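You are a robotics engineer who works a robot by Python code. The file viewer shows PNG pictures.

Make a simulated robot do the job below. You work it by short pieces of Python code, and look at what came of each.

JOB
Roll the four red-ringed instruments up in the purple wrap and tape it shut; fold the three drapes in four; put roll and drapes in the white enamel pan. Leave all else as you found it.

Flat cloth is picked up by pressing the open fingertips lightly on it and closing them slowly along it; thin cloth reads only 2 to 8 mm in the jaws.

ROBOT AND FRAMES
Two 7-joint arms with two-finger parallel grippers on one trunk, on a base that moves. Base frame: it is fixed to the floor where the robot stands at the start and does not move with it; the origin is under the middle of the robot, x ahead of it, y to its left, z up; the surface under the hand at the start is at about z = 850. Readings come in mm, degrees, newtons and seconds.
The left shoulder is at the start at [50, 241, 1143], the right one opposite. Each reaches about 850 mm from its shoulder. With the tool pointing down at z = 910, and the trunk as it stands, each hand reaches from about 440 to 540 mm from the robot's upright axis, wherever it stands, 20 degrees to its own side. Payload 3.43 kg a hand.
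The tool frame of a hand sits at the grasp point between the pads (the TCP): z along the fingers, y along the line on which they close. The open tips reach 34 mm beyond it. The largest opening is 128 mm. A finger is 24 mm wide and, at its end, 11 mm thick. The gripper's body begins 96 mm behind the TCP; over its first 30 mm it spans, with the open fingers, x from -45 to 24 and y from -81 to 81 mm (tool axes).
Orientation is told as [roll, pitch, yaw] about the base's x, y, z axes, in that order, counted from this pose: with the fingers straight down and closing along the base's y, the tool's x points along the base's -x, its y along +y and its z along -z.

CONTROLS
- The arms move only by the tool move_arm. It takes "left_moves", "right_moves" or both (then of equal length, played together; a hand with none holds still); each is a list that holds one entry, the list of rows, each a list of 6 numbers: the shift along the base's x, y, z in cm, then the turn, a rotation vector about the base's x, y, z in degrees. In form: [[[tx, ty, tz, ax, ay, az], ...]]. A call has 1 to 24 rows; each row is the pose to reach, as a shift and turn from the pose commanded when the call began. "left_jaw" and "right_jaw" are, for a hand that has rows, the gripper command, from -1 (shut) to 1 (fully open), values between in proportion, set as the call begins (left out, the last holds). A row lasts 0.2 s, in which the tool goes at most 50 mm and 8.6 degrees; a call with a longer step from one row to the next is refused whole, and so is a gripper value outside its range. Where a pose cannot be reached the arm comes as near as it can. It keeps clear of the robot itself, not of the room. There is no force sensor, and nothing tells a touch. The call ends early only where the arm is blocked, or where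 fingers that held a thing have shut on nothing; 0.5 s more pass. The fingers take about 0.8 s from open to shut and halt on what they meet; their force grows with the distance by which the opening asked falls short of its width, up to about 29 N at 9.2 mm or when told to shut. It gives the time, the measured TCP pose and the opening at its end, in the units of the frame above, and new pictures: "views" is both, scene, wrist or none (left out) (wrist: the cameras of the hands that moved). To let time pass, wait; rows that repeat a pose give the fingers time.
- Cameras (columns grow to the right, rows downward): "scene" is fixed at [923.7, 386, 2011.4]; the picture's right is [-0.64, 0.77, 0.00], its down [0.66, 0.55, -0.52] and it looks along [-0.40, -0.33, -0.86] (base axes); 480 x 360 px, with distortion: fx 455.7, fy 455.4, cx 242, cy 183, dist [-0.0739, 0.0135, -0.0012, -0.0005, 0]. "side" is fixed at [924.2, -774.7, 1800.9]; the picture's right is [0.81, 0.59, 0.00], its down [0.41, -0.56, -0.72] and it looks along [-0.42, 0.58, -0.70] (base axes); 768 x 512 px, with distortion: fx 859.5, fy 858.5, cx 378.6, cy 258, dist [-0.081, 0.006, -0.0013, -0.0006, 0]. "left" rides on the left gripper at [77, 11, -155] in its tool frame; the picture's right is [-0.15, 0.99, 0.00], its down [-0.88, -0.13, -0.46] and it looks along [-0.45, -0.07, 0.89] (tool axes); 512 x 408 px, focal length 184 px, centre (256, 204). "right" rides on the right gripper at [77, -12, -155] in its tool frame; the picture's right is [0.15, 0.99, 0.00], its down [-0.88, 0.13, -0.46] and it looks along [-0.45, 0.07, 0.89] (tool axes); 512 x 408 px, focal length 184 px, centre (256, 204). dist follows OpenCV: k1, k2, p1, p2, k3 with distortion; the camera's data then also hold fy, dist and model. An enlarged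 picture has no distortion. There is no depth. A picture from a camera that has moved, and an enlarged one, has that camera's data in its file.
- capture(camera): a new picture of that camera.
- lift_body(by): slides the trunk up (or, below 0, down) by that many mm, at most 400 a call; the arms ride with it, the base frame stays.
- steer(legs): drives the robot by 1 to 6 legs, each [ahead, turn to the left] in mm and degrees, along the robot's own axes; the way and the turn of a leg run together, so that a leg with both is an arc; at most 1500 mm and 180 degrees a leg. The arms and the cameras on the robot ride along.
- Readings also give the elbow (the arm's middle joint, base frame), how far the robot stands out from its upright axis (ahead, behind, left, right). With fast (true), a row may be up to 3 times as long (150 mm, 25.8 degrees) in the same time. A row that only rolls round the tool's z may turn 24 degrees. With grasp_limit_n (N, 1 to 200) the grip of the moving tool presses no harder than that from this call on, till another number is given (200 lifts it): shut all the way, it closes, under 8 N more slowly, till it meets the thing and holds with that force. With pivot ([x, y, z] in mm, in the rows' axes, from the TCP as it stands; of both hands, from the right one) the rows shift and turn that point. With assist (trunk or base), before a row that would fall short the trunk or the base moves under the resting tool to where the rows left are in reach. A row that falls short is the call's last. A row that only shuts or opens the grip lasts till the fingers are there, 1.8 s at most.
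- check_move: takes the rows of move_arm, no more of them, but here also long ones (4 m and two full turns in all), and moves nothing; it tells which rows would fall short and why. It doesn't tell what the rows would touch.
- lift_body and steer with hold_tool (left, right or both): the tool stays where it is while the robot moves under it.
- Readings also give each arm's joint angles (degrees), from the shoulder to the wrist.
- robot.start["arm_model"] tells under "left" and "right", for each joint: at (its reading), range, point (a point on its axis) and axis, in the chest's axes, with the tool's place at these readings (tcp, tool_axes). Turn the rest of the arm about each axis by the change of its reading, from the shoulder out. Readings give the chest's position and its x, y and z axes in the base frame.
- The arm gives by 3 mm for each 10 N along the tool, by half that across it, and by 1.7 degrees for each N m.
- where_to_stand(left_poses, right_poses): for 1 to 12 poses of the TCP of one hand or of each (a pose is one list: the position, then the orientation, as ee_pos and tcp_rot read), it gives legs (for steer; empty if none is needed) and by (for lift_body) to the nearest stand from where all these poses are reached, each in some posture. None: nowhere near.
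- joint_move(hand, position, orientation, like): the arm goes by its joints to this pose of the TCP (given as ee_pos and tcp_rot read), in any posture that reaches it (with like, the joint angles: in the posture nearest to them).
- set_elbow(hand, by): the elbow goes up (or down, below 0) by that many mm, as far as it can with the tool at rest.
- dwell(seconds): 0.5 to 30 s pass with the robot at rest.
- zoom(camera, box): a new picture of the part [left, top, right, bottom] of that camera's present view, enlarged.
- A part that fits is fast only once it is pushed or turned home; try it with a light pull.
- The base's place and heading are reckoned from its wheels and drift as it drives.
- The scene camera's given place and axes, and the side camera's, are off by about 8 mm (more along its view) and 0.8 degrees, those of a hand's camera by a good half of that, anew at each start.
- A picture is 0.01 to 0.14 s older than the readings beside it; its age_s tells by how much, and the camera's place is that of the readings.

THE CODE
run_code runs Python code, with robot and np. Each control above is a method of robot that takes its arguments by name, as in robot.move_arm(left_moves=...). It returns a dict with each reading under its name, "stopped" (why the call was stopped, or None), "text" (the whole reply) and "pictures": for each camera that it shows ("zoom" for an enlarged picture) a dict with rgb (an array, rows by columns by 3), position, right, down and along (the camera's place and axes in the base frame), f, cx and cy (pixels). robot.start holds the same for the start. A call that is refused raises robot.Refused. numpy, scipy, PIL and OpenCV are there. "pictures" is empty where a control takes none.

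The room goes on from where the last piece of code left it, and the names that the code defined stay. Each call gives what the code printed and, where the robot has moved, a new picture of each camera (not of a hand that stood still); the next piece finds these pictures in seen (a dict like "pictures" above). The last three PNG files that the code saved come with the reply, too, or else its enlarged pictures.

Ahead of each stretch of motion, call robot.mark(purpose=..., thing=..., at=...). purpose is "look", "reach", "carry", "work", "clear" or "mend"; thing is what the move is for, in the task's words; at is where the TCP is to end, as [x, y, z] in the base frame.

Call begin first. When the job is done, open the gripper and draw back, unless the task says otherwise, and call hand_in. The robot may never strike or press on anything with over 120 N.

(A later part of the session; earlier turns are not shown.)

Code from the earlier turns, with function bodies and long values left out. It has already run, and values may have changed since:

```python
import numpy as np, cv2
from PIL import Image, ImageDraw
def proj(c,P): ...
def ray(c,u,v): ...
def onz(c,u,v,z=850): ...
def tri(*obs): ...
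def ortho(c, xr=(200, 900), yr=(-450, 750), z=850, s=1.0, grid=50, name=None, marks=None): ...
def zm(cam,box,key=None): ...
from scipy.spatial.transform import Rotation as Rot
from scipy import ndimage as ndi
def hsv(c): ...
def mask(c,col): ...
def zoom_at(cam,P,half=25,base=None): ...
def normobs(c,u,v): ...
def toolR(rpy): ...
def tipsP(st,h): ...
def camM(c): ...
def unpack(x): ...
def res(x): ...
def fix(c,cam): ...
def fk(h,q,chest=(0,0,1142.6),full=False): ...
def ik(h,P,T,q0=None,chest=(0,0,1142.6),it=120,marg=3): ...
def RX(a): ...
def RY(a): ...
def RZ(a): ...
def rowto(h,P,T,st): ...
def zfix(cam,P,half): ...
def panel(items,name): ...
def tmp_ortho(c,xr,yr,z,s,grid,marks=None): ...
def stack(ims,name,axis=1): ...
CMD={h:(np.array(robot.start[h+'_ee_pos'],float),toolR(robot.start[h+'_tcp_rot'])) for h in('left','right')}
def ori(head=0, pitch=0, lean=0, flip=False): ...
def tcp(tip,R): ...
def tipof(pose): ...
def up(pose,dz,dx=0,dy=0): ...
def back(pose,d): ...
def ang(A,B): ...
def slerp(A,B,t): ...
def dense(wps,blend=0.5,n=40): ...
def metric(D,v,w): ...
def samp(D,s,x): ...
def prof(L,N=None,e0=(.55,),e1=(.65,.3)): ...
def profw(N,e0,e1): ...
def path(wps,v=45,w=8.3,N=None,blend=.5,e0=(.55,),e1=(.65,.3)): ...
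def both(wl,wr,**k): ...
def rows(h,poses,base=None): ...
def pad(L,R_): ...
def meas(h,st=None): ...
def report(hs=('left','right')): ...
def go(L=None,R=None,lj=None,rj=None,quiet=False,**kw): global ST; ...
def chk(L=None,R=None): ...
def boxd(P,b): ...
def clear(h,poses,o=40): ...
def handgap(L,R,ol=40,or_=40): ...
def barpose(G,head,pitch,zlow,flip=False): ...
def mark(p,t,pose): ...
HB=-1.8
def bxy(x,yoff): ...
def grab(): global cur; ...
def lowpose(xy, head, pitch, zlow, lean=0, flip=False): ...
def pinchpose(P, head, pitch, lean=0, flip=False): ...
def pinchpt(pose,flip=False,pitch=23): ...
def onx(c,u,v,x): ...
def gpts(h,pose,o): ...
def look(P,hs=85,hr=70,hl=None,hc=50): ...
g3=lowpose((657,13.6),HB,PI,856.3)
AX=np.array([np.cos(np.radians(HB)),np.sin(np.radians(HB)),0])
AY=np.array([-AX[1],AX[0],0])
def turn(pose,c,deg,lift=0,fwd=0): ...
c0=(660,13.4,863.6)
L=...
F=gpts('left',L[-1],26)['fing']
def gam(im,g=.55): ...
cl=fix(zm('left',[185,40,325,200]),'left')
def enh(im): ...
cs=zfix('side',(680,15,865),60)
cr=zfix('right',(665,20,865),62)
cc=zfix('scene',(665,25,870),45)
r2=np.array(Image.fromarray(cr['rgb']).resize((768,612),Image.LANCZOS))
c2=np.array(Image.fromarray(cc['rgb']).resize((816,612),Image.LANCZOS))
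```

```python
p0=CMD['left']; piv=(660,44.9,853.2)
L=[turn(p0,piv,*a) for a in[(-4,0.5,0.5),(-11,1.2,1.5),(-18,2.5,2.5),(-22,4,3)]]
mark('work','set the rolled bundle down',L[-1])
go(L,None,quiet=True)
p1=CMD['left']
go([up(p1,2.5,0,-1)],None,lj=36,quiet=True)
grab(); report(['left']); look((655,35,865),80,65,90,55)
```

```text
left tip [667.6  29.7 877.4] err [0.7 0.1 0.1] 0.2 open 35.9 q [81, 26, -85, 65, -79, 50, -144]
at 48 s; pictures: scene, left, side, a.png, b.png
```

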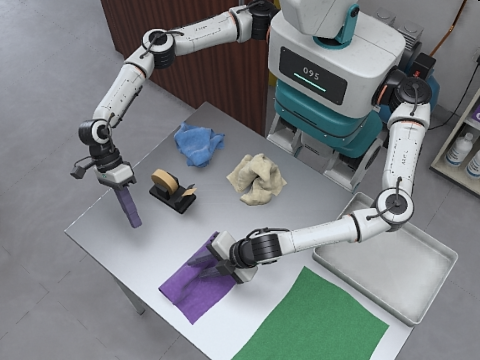

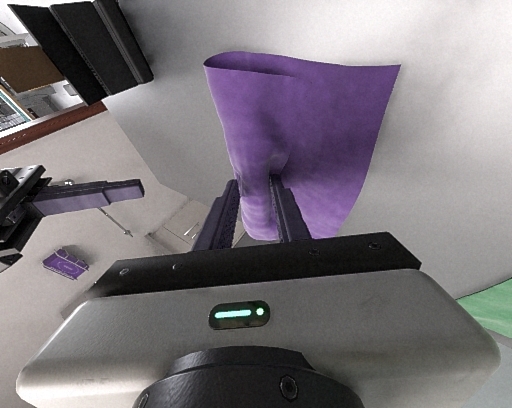

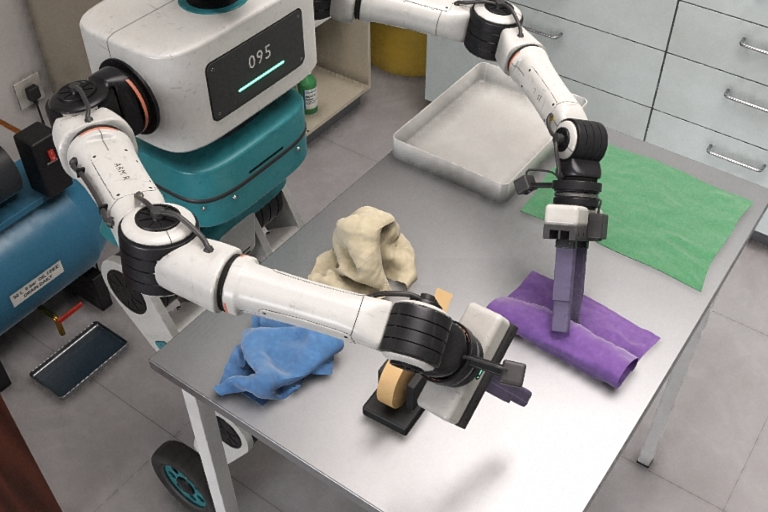

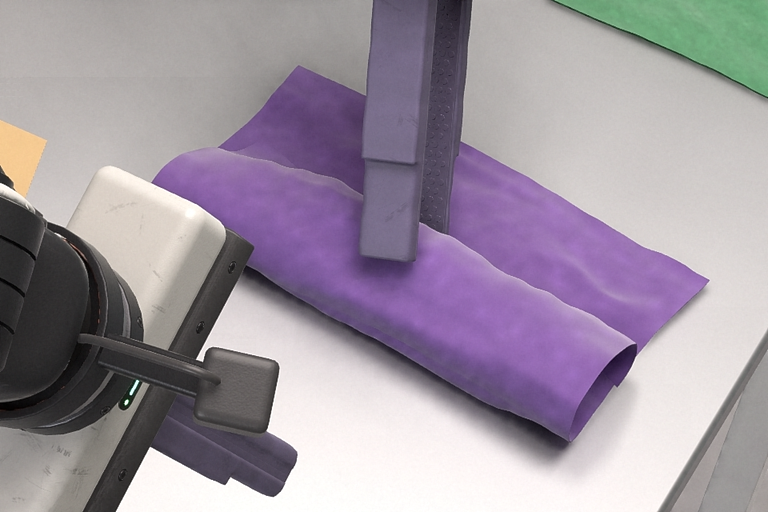

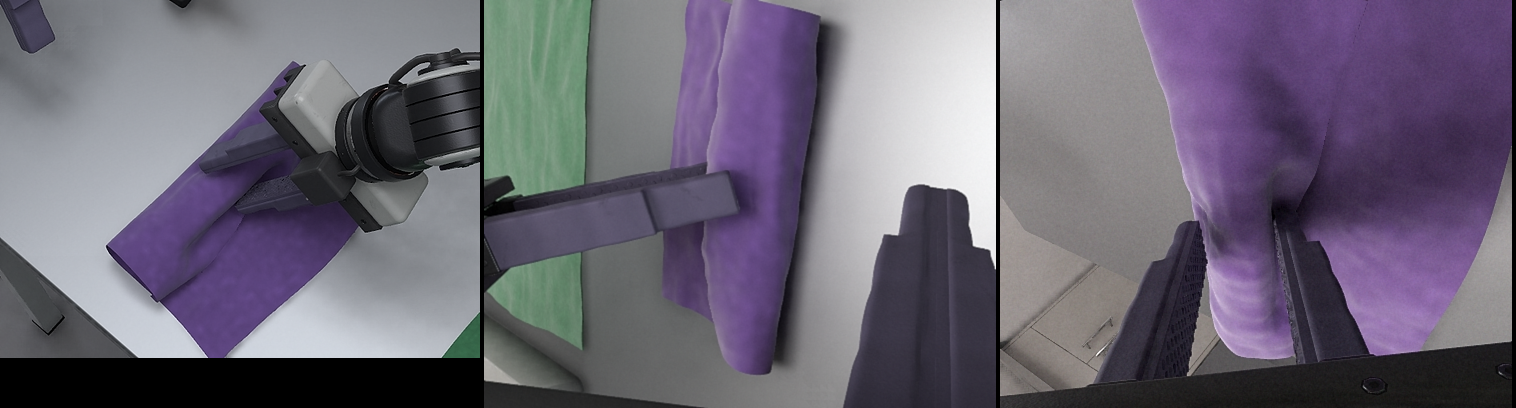

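```python
cc=zfix('scene',(665,40,865),60); cs=zfix('side',(665,30,865),90); cl=fix(zm('left',[170,40,420,260]),'left'); cr=zfix('right',(665,30,865),75)
stack([gam(tmp_ortho(c,(540,790),(-30,150),z,2.2,20),.7) for c,z in((cc,852),(cs,852),(cl,852),(cr,852))],'pair.png')
Image.fromarray(gam(cl['rgb'],.6)).resize((1024,816),Image.LANCZOS).save('a.png')
for k,c in(('scene',cc),('side',cs),('left',cl),('right',cr)): print(k,c['position'].round(0))
```

```text
scene [ 920.  386. 2011.]
side [ 924. -776. 1800.]
left [532. 138. 995.]
right [ 722. -257. 1108.]
at 48 s; pictures: _t.png, pair.png, a.png
```

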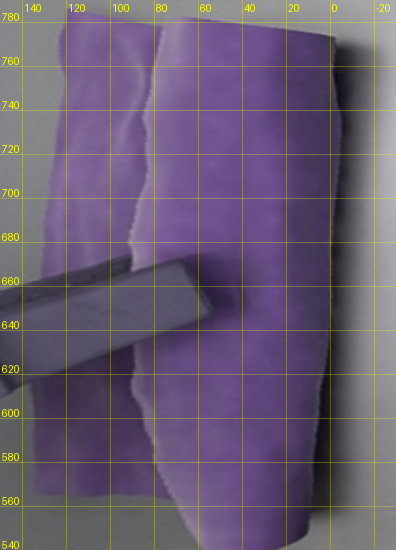

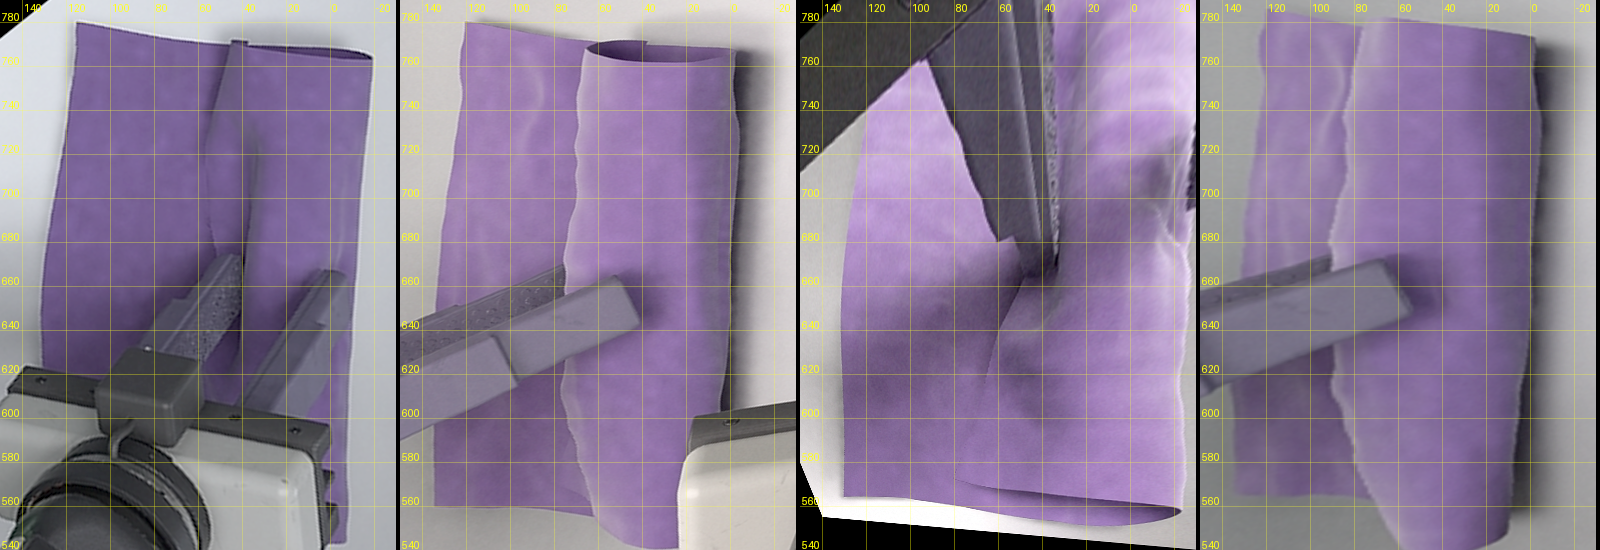

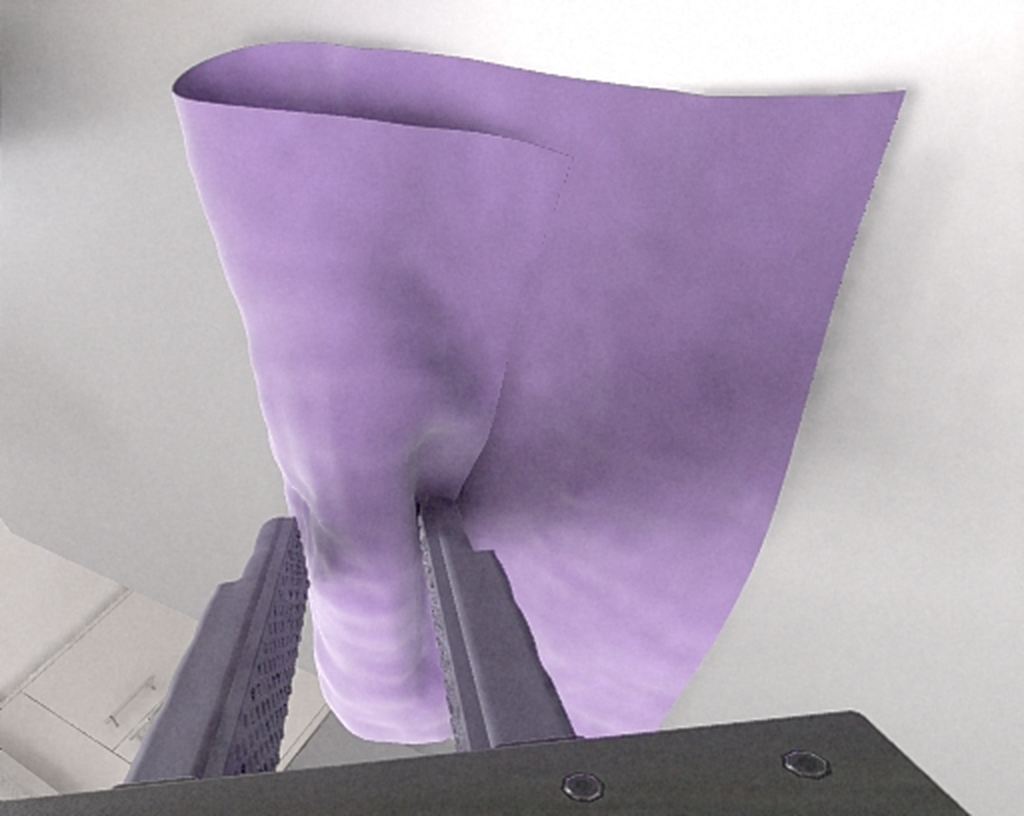

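```python
p0=CMD['left']
pLw=tcp((655,255,945),ori(HB,28,30))
L=path([p0,up(back(p0,35),0,0,10),pLw],v=45)
pQ=lowpose((668,112),-3,31,849.6,flip=True)
Rm=path([CMD['right'],tcp((690,-20,950),ori(-2,24,-12,True)),up(pQ,60,0,-10),up(pQ,18),pQ],v=45,e1=(.45,.2))
R=[CMD['right']]*2+Rm
chk(L,R); clear('left',L,36); clear('right',R,25); handgap(L,R,36,25)
```

```text
chk 12 right hand would fall short: row 9, 10, 11, 12 (row 9: the arm would meet the robot's body; short by 10.0 mm and 1.0 degrees; no clear posture reaches the last pose from here; it does with the base 100.0 mm ahead and 0.0 to the left; it does with the tool turned by [9.0, -11.0, 5.0] degrees about the base axes; with assist the robot looks for a place from which the rows are in reach)
left clear {'fing-table': (21.4, 0)}
right clear {'fing-table': (-0.7, 11)}
handgap (np.float64(43.4), 11, 'fing', 'body')
at 48 s; pictures: scene, side
```

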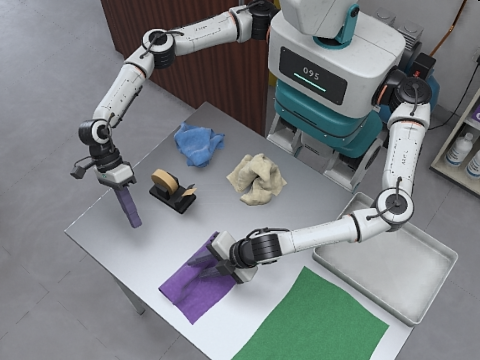

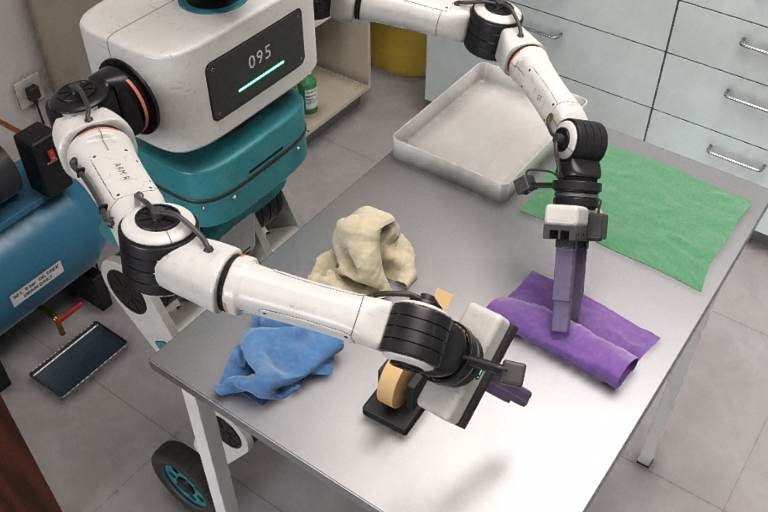

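```python
for hd,pit in((8,31),(14,31),(14,27),(20,31),(8,26)):
    pQ=lowpose((666,112),hd,pit,849.6,flip=True)
    Rm=path([CMD['right'],tcp((690,-20,950),ori(hd*.6,24,-12,True)),up(pQ,55,0,-14),up(pQ,18),pQ],v=45,e1=(.45,.2))
    R=[CMD['right']]*2+Rm
    print(hd,pit); chk(L,R); handgap(L,R,36,25)
```

```text
8 31
chk 12 every row is in reach
handgap (np.float64(55.1), 11, 'fing', 'body')
14 31
chk 12 every row is in reach
handgap (np.float64(62.2), 11, 'fing', 'body')
14 27
chk 12 right hand would fall short: row 11, 12 (row 11: the arm would meet the robot's body; short by 18.0 mm and 0.0 degrees; no clear posture reaches the last pose from here; it does with the base 100.0 mm ahead and 0.0 to the left; it does with the tool turned by [12.0, -8.0, 5.0] degrees about the base axes; with assist the robot looks for a place from which the rows are in reach)
handgap (np.float64(58.0), 11, 'fing', 'body')
20 31
chk 12 every row is in reach
handgap (np.float64(70.0), 11, 'fing', 'body')
8 26
chk 12 right hand would fall short: row 10, 11, 12 (row 10: the arm would meet the robot's body; short by 38.0 mm and 1.0 degrees; no clear posture reaches the last pose from here; it does with the base 100.0 mm ahead and 0.0 to the left; it does with the tool turned by [11.0, -9.0, 5.0] degrees about the base axes; with assist the robot looks for a place from which the rows are in reach)
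handgap (np.float64(51.4), 11, 'fing', 'body')
at 48 s; pictures: scene, side
```

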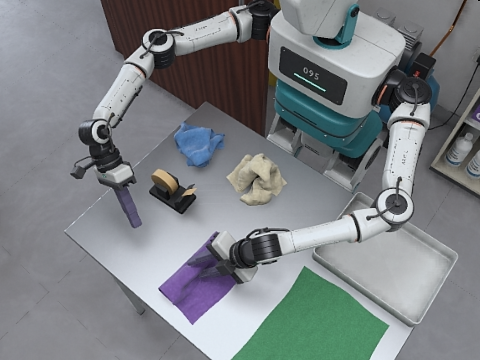

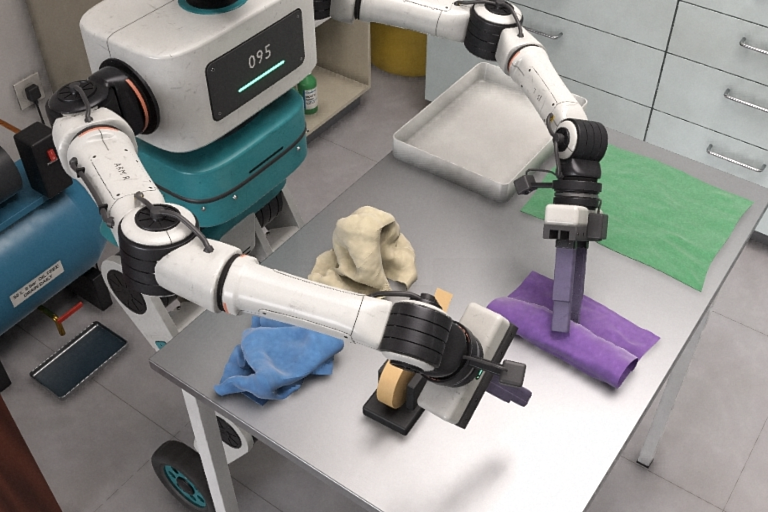

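```python
pQ=lowpose((664,112.5),8,33,849.5,flip=True)
Rm=path([CMD['right'],tcp((690,-20,950),ori(5,25,-12,True)),up(pQ,55,0,-14),up(pQ,18),pQ],v=45,e1=(.45,.2))
R=[CMD['right']]*2+Rm
t=chk(L,R); assert 'every row' in t
mark('reach','free edge of the purple wrap',pQ)
go(L,R,rj=25)
grab()
cc=zfix('scene',(665,40,865),60); cr=zfix('right',(665,70,855),95); cl=zfix('left',(665,40,865),80)
stack([gam(c['rgb'],.7) for c in(cc,cr,cl)],'a.png')
```

```text
chk 12 every row is in reach
t 50.5 rows 12 chest z 1144.3
  left tip [654.7 254.8 945.3] err [-0.3 -0.2  0.3] 0.1 open 35.9 q [85, 54, -80, 78, -78, 57, -155]
  right tip [672.8 114.  858.7] err [0.3 0.4 2.5] 0.4 open 25.2 q [94, -17, -116, 41, -96, 54, 59]
at 50 s; pictures: scene, right, left, side, a.png
```

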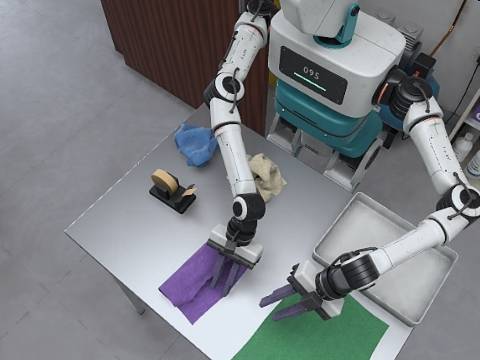

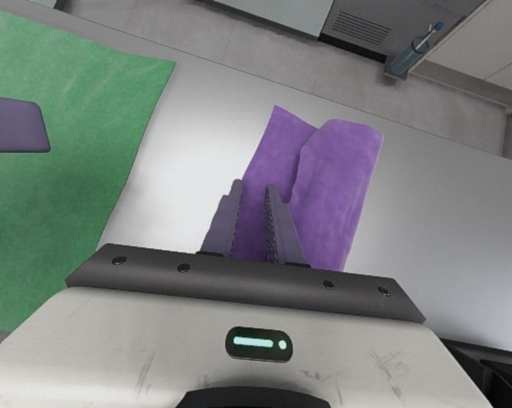

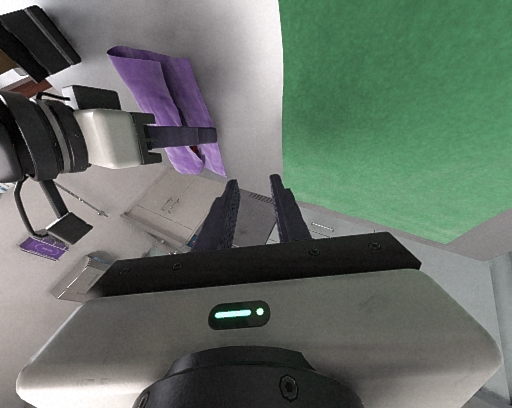

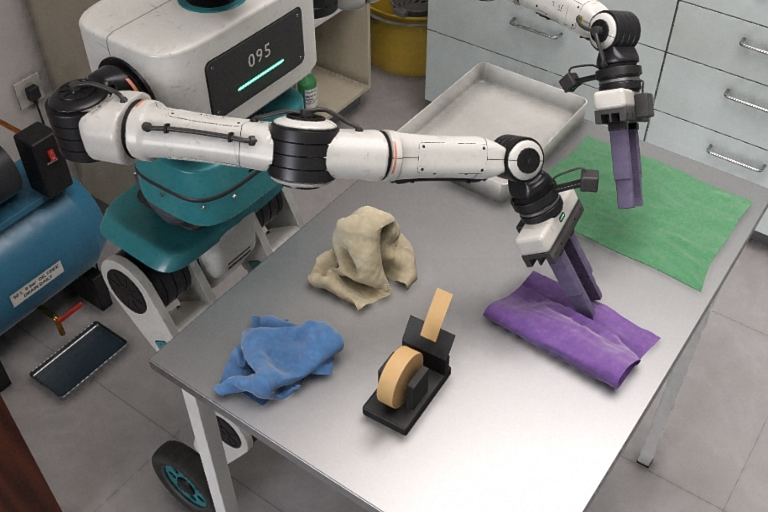

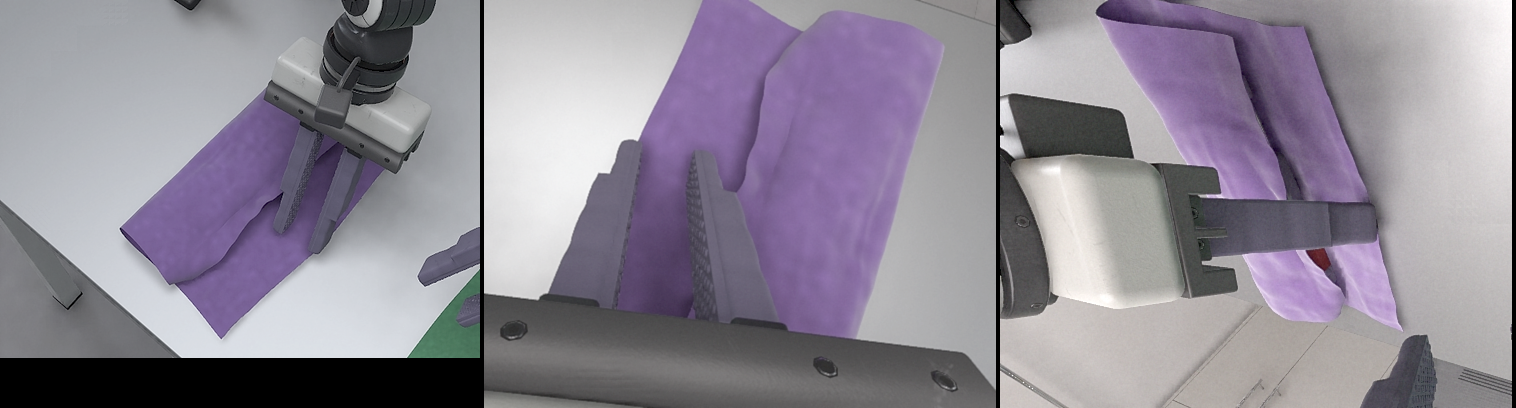

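```python
cl=zfix('left',(670,55,860),42); cs=zfix('side',(665,30,865),90)
Image.fromarray(gam(cl['rgb'],.6)).resize((1024,816),Image.LANCZOS).save('a.png')
stack([gam(tmp_ortho(c,(540,790),(-30,150),z,2.2,20),.7) for c,z in((cc,852),(cs,852),(zfix('left',(665,40,865),80),852),(cr,852))],'pair.png')
m=mask(cl,'red'); v,u=np.nonzero(m); print(len(u)); W=np.array([onz(cl,a,b,857) for a,b in zip(u[::10],v[::10])]); print(W.min(0),W.max(0)); print(cl['position'],cr['position'])
```

```text
59
[704.35588941  63.14585519 857.        ] [709.84540458  71.33674496 857.        ]
[ 497.51193978  338.34622638 1056.33439324] [ 633.99877125  119.92223784 1060.16933184]
at 50 s; pictures: a.png, _t.png, pair.png
```

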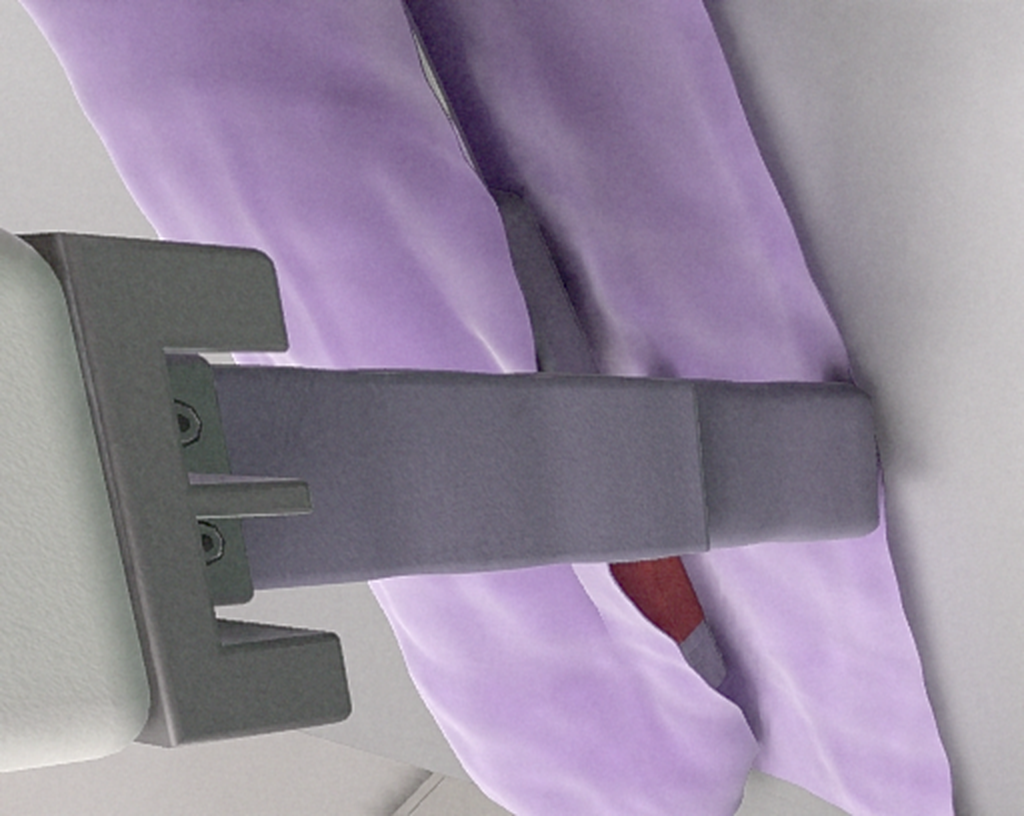

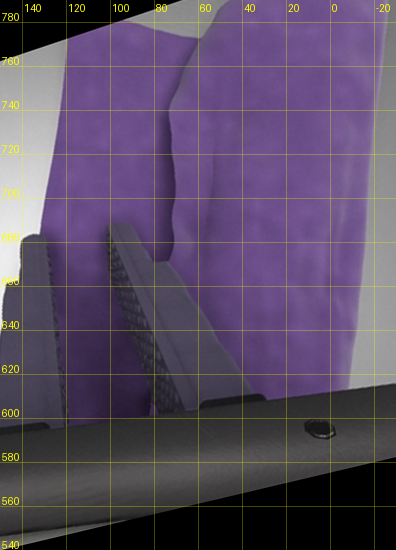

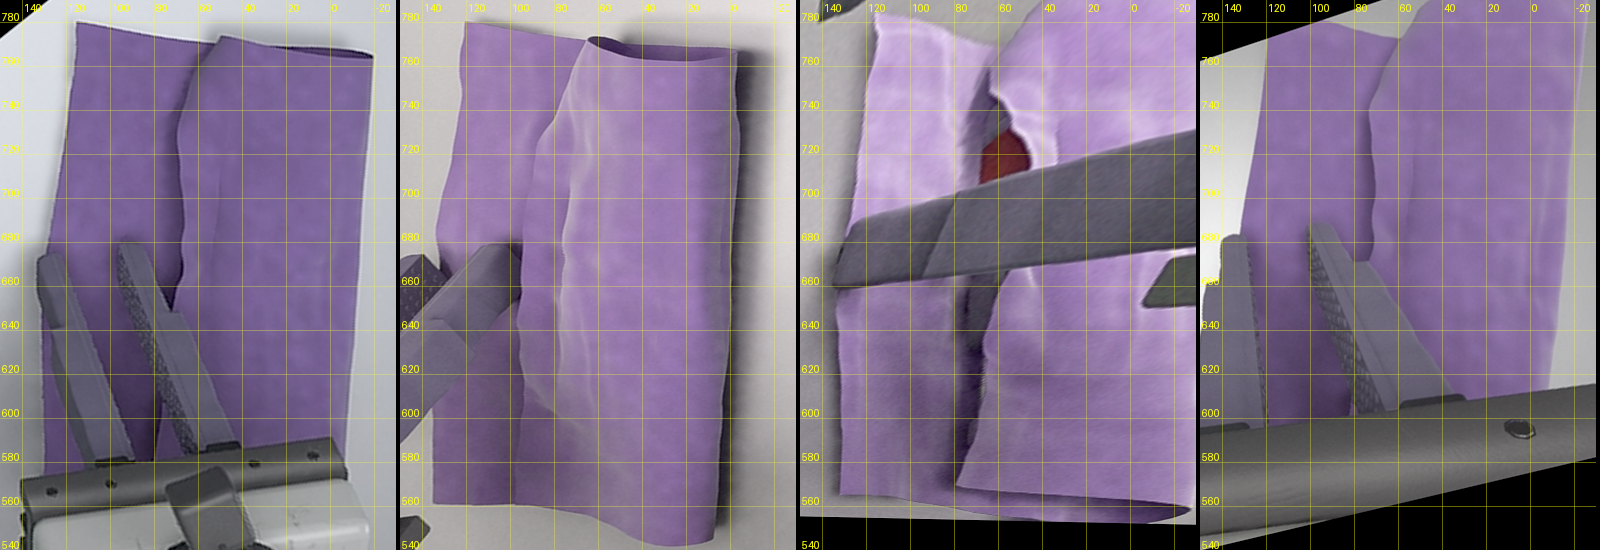

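```python
pQ1=up(pQ,0.8)
mark('work','pinch the free edge of the purple wrap',pQ1)
go(None,[pQ1],rj=0,grasp_limit_n=7.5)
grab()
cc=zfix('scene',(665,40,865),60); cr=zfix('right',(665,70,855),95); cl=zfix('left',(665,60,865),65)
stack([gam(c['rgb'],.7) for c in(cc,cr,cl)],'a.png')
print(pinchpt(meas('right'),True))
```

```text
t 52.3 rows 1 chest z 1144.1
  right tip [673.  113.5 858.7] err [ 0.5 -0.1  1.7] 0.5 open 1.5 q [94, -17, -116, 41, -96, 55, 59]
[666.38602074 112.51523803 854.29105968]
at 52 s; pictures: scene, right, side, a.png
```

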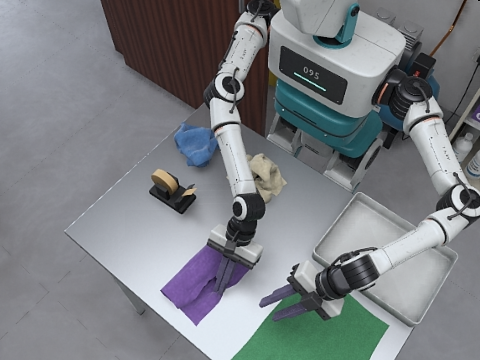

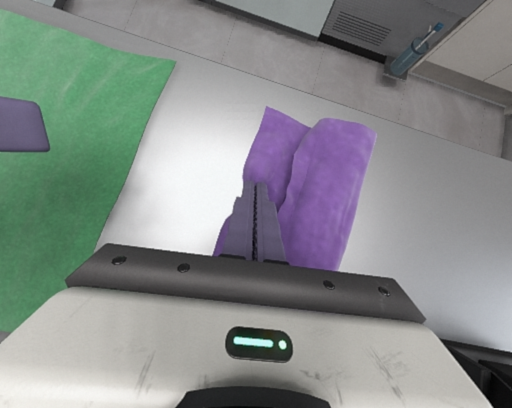

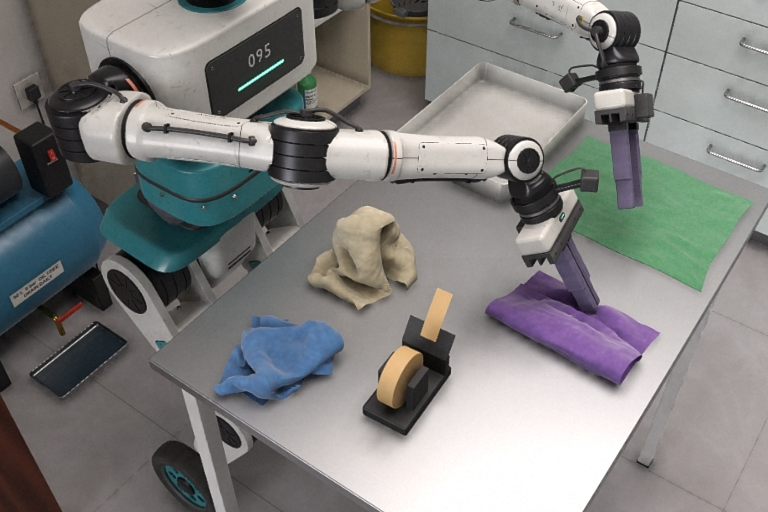

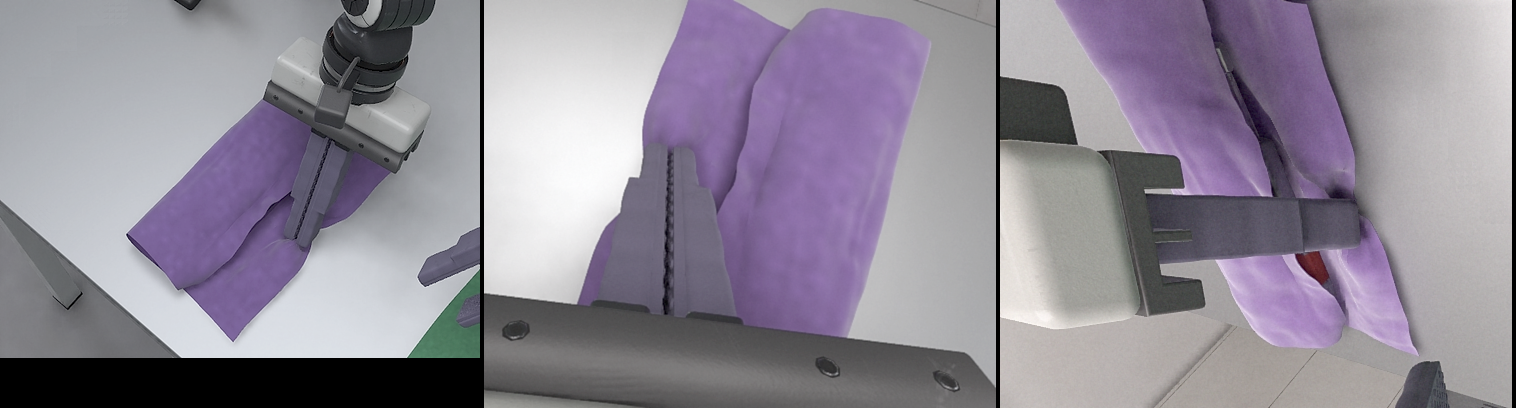

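```python
wp=[CMD['right'],pinchpose((666,106,872),8,33,-5,True),pinchpose((666,82,890),7,32,-14,True),pinchpose((666,52,893),6,30,-24,True),pinchpose((666,24,888),6,28,-34,True)]
R=path(wp,v=20,w=6.5)
t=chk(None,R); clear('right',R,2); assert 'every row' in t
mark('work','roll the outer flap over the bundle',R[-1])
go(None,R,grasp_limit_n=20)
grab()
cc=zfix('scene',(665,40,865),55); cr=zfix('right',(665,30,865),85); cl=zfix('left',(665,40,865),65)
stack([gam(c['rgb'],.7) for c in(cc,cr,cl)],'a.png'); Image.fromarray(zfix('side',(665,30,865),85)['rgb']).save('b.png')
```

```text
chk 8 every row is in reach
right clear {'fing-table': (8.9, 0), 'body-disp': (18.9, 7), 'body-tape': (20.7, 7)}
t 54.3 rows 8 chest z 1144.1
  right tip [673.4  22.  890.5] err [ 0.1 -0.7 -0.7] 0.3 open 1.9 q [90, 20, -101, 68, -81, 37, 48]
at 55 s; pictures: scene, right, side, a.png, b.png
```

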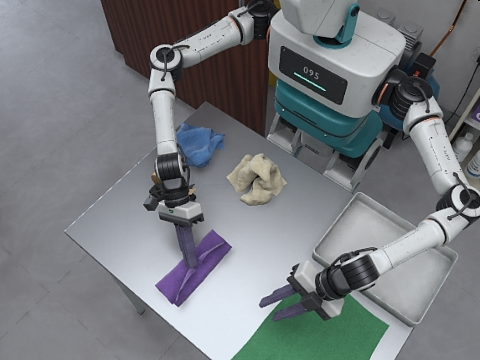

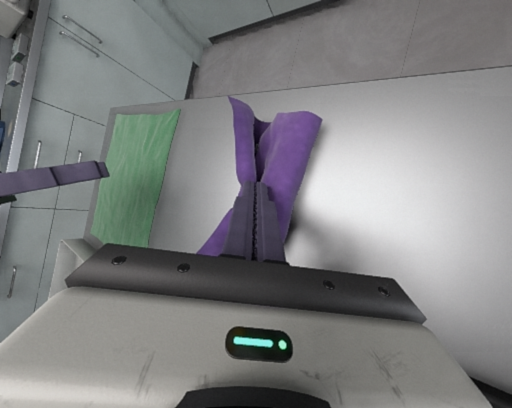

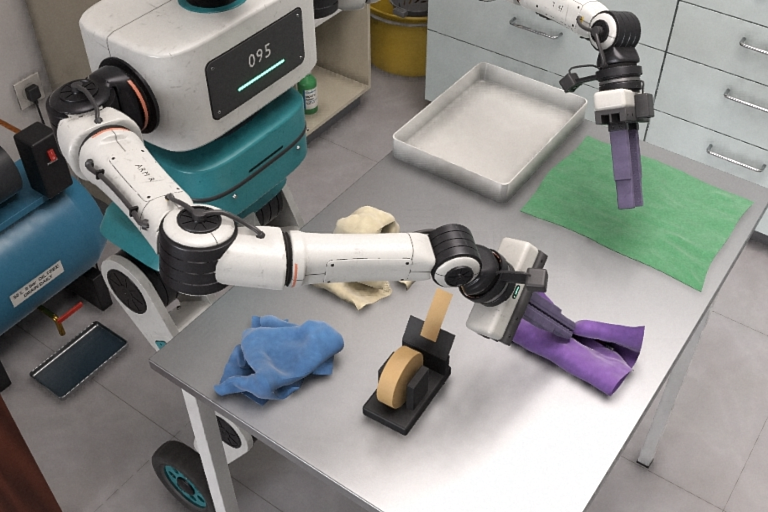

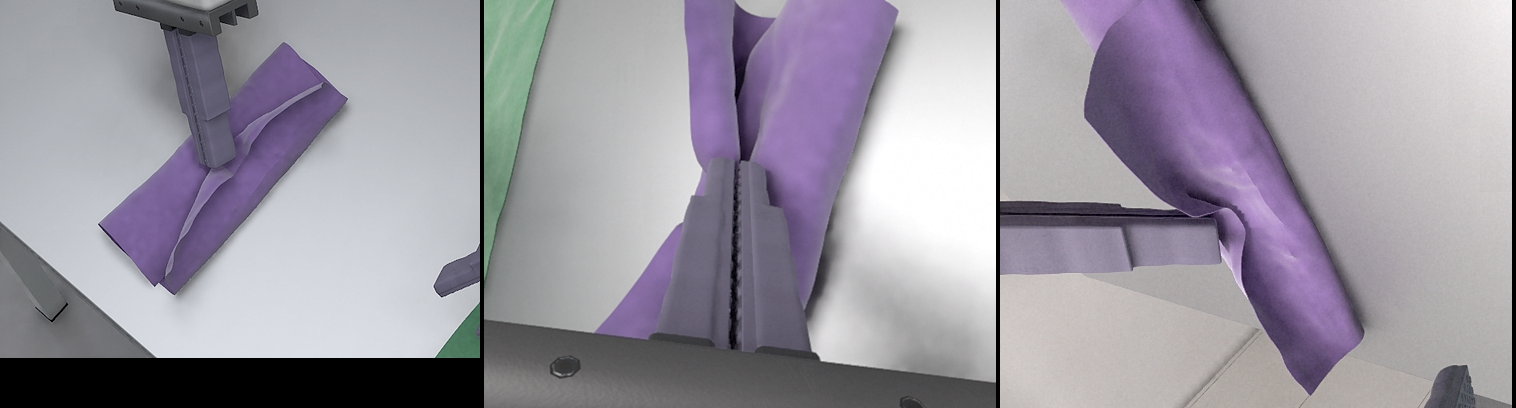

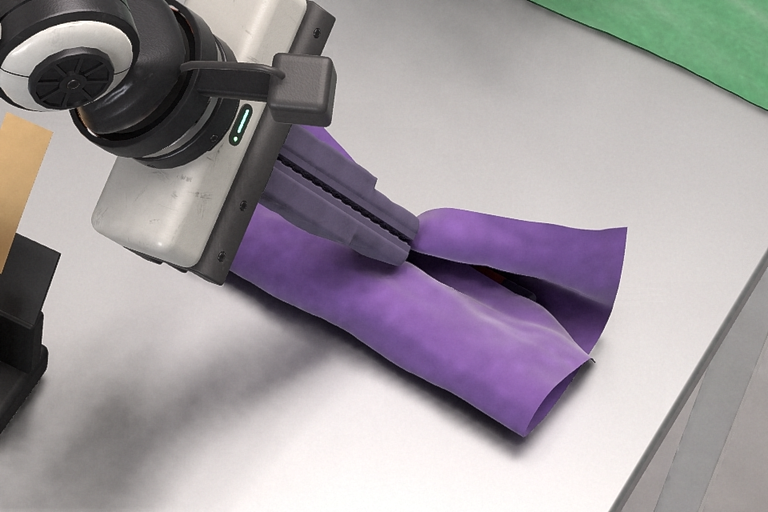

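```python
cs=zfix('side',(720,25,868),35); cr2=zfix('right',(725,30,865),38)
stack([gam(cs['rgb'],.45),gam(np.array(Image.fromarray(cr2['rgb']).resize((768,612),Image.LANCZOS)),.45)],'a.png')
stack([gam(tmp_ortho(c,(540,790),(-50,110),z,2.4,20),.7) for c,z in((cc,852),(zfix('side',(665,30,865),90),852),(zfix('left',(665,40,865),85),852),(zfix('right',(665,30,865),100),852))],'pair.png')
print(cr2['position'])
```

```text
[ 665.46689667  -85.20643802 1065.80512529]
at 55 s; pictures: a.png, _t.png, pair.png
```

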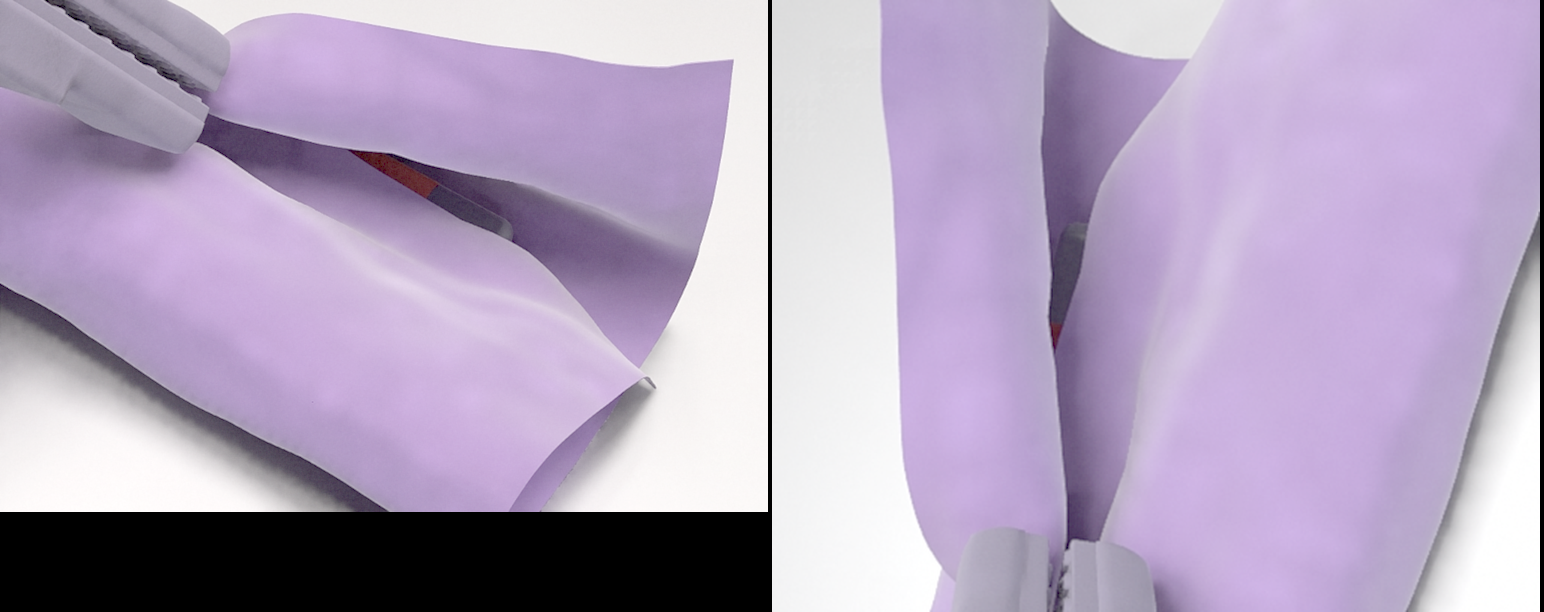

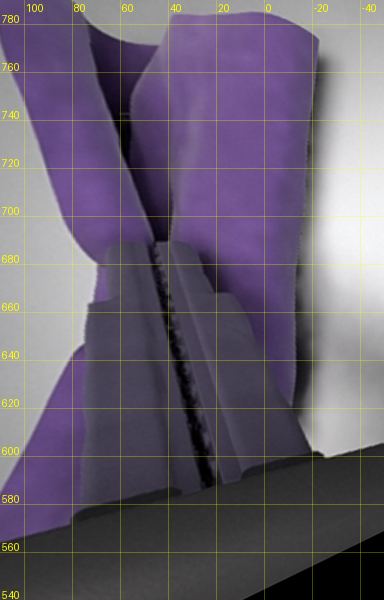

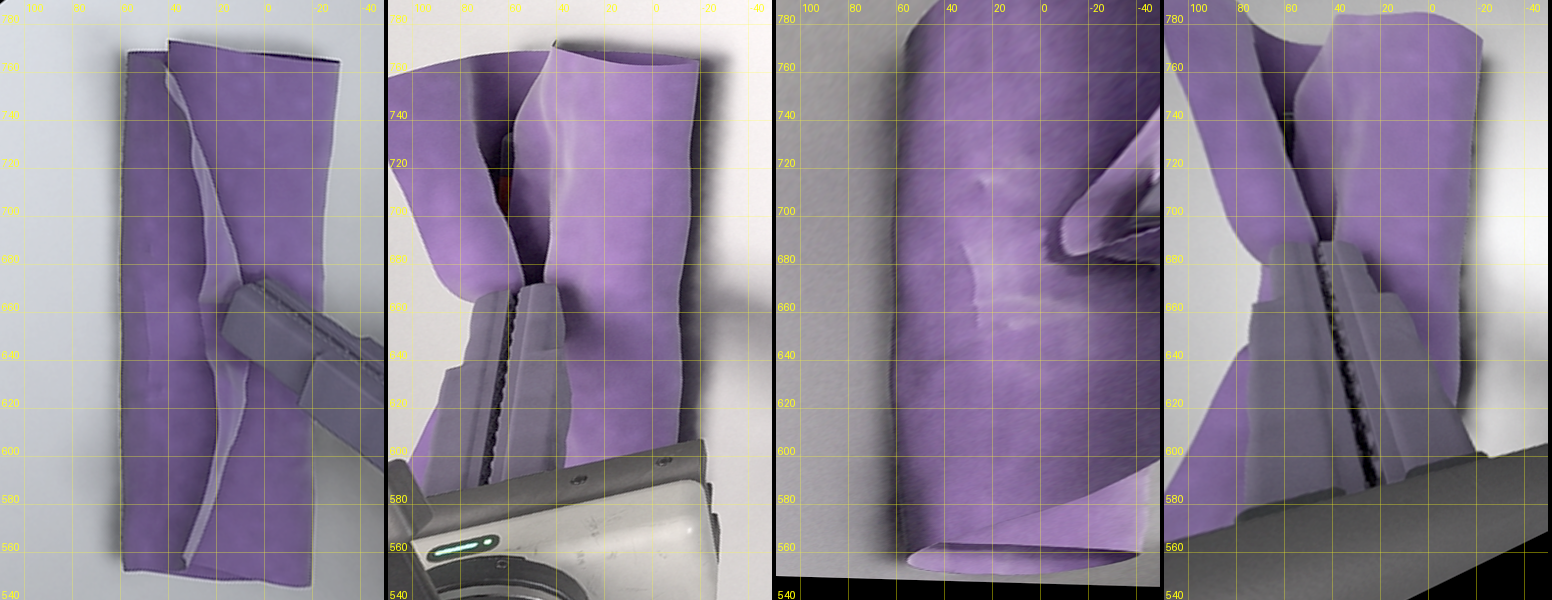

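```python
pU=lowpose((664,88.5),5,32,850.9,lean=1.5,flip=True)
wp=[CMD['right'],pinchpose((666,55,890),6,30,-22,True),pinchpose((666,82,876),5,32,-8,True),up(pU,5),pU]
R=path(wp,v=28,w=7.5,e1=(.5,.2))
t=chk(None,R); assert 'every row' in t
mark('mend','lay the outer flap back to tighten the roll',pU)
go(None,R,quiet=True)
go(None,[pU],rj=28)
grab()
cc=zfix('scene',(665,40,865),55); cr=zfix('right',(665,60,865),85); cl=zfix('left',(665,60,865),55)
stack([gam(c['rgb'],.7) for c in(cc,cr,cl)],'a.png')
stack([gam(tmp_ortho(c,(540,790),(-40,140),z,2.4,20),.7) for c,z in((cc,852),(zfix('side',(665,30,865),90),852),(zfix('right',(665,50,865),100),852))],'pair.png')
```

```text
chk 7 every row is in reach
t 57.7 rows 1 chest z 1142.0
  right tip [672.7  89.3 858.8] err [0.2 0.1 1.5] 0.2 open 27.8 q [95, -15, -118, 44, -94, 57, 62]
at 58 s; pictures: scene, right, side, a.png, _t.png, pair.png
```

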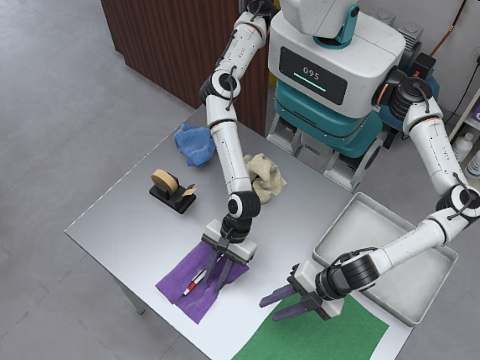

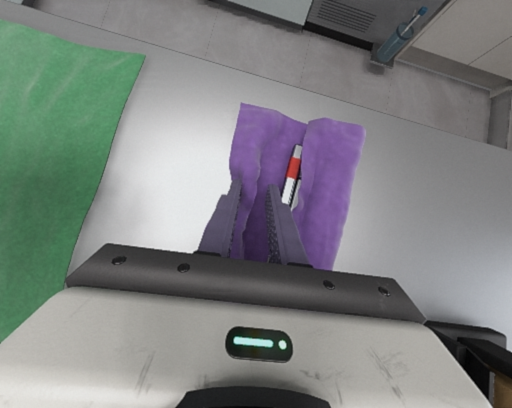

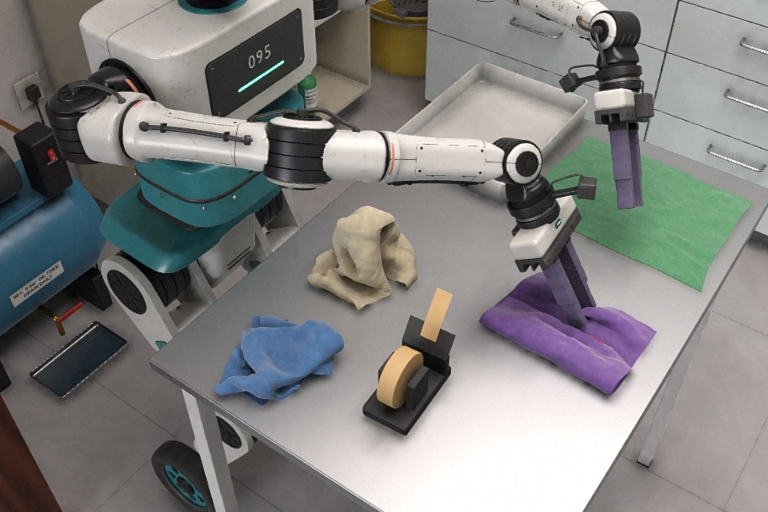

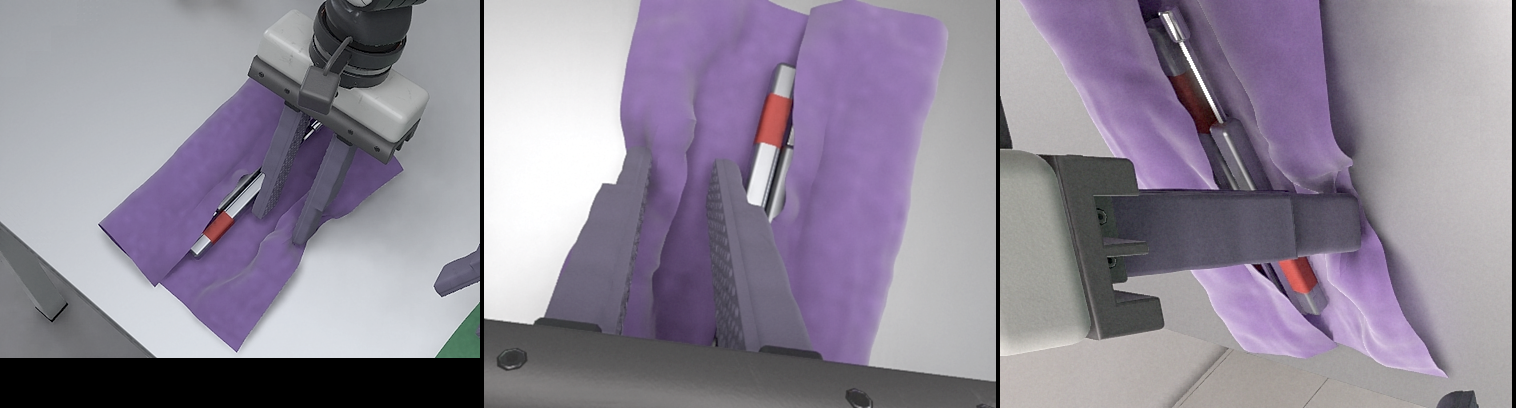

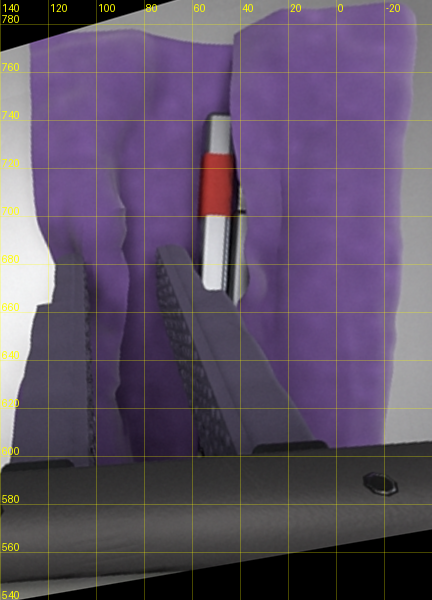

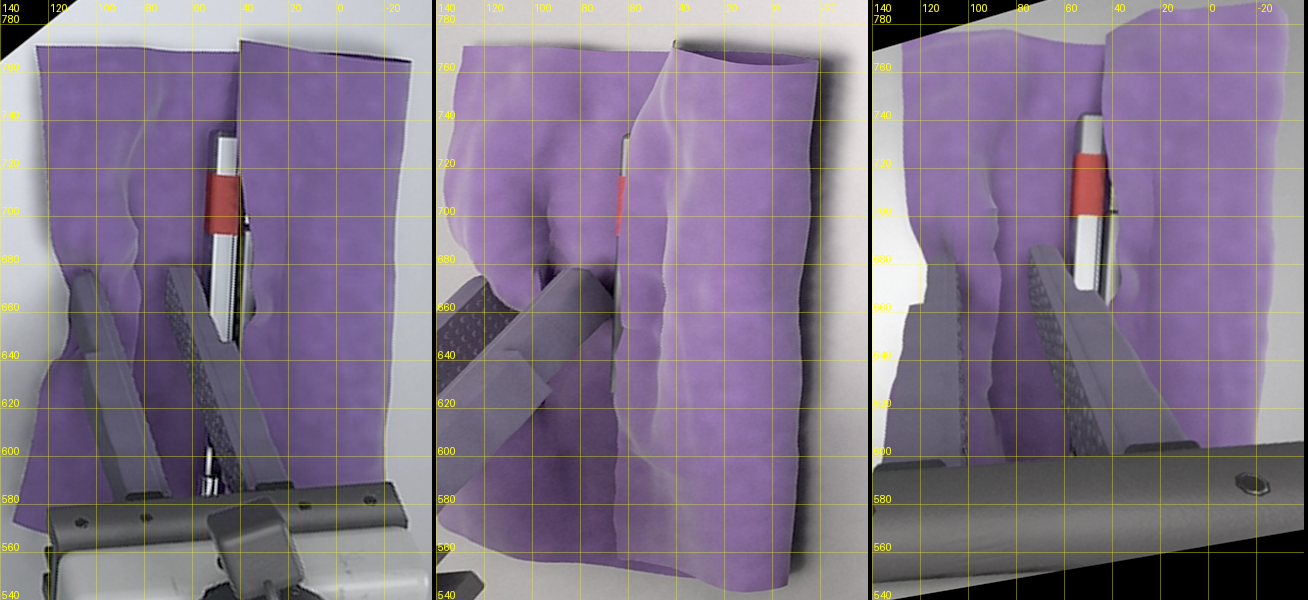

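```python
pU2=lowpose((664,82),3,32,852.1,lean=3.5,flip=True)
mid=((pU[0]+pU2[0])/2-np.array([0,0,.4]),slerp(pU[1],pU2[1],.6))
mark('mend','push the instruments in under the inner flap',pU2)
go(None,[mid,pU2,pU2],rj=74)
grab()
cc=zfix('scene',(665,40,865),55); cr=zfix('right',(665,60,865),85); cl=zfix('left',(665,50,865),55)
stack([gam(c['rgb'],.7) for c in(cc,cr,cl)],'a.png')
stack([gam(tmp_ortho(c,(540,790),(-40,160),z,2.2,20),.7) for c,z in((cc,852),(zfix('side',(665,50,865),90),852),(zfix('right',(665,50,865),110),852))],'pair.png')
```

```text
t 58.7 rows 3 chest z 1142.0
  right tip [673.4  82.5 860.9] err [0.8 0.  2.4] 0.3 open 73.3 q [95, -17, -119, 42, -94, 59, 62]
at 59 s; pictures: scene, right, side, a.png, _t.png, pair.png
```

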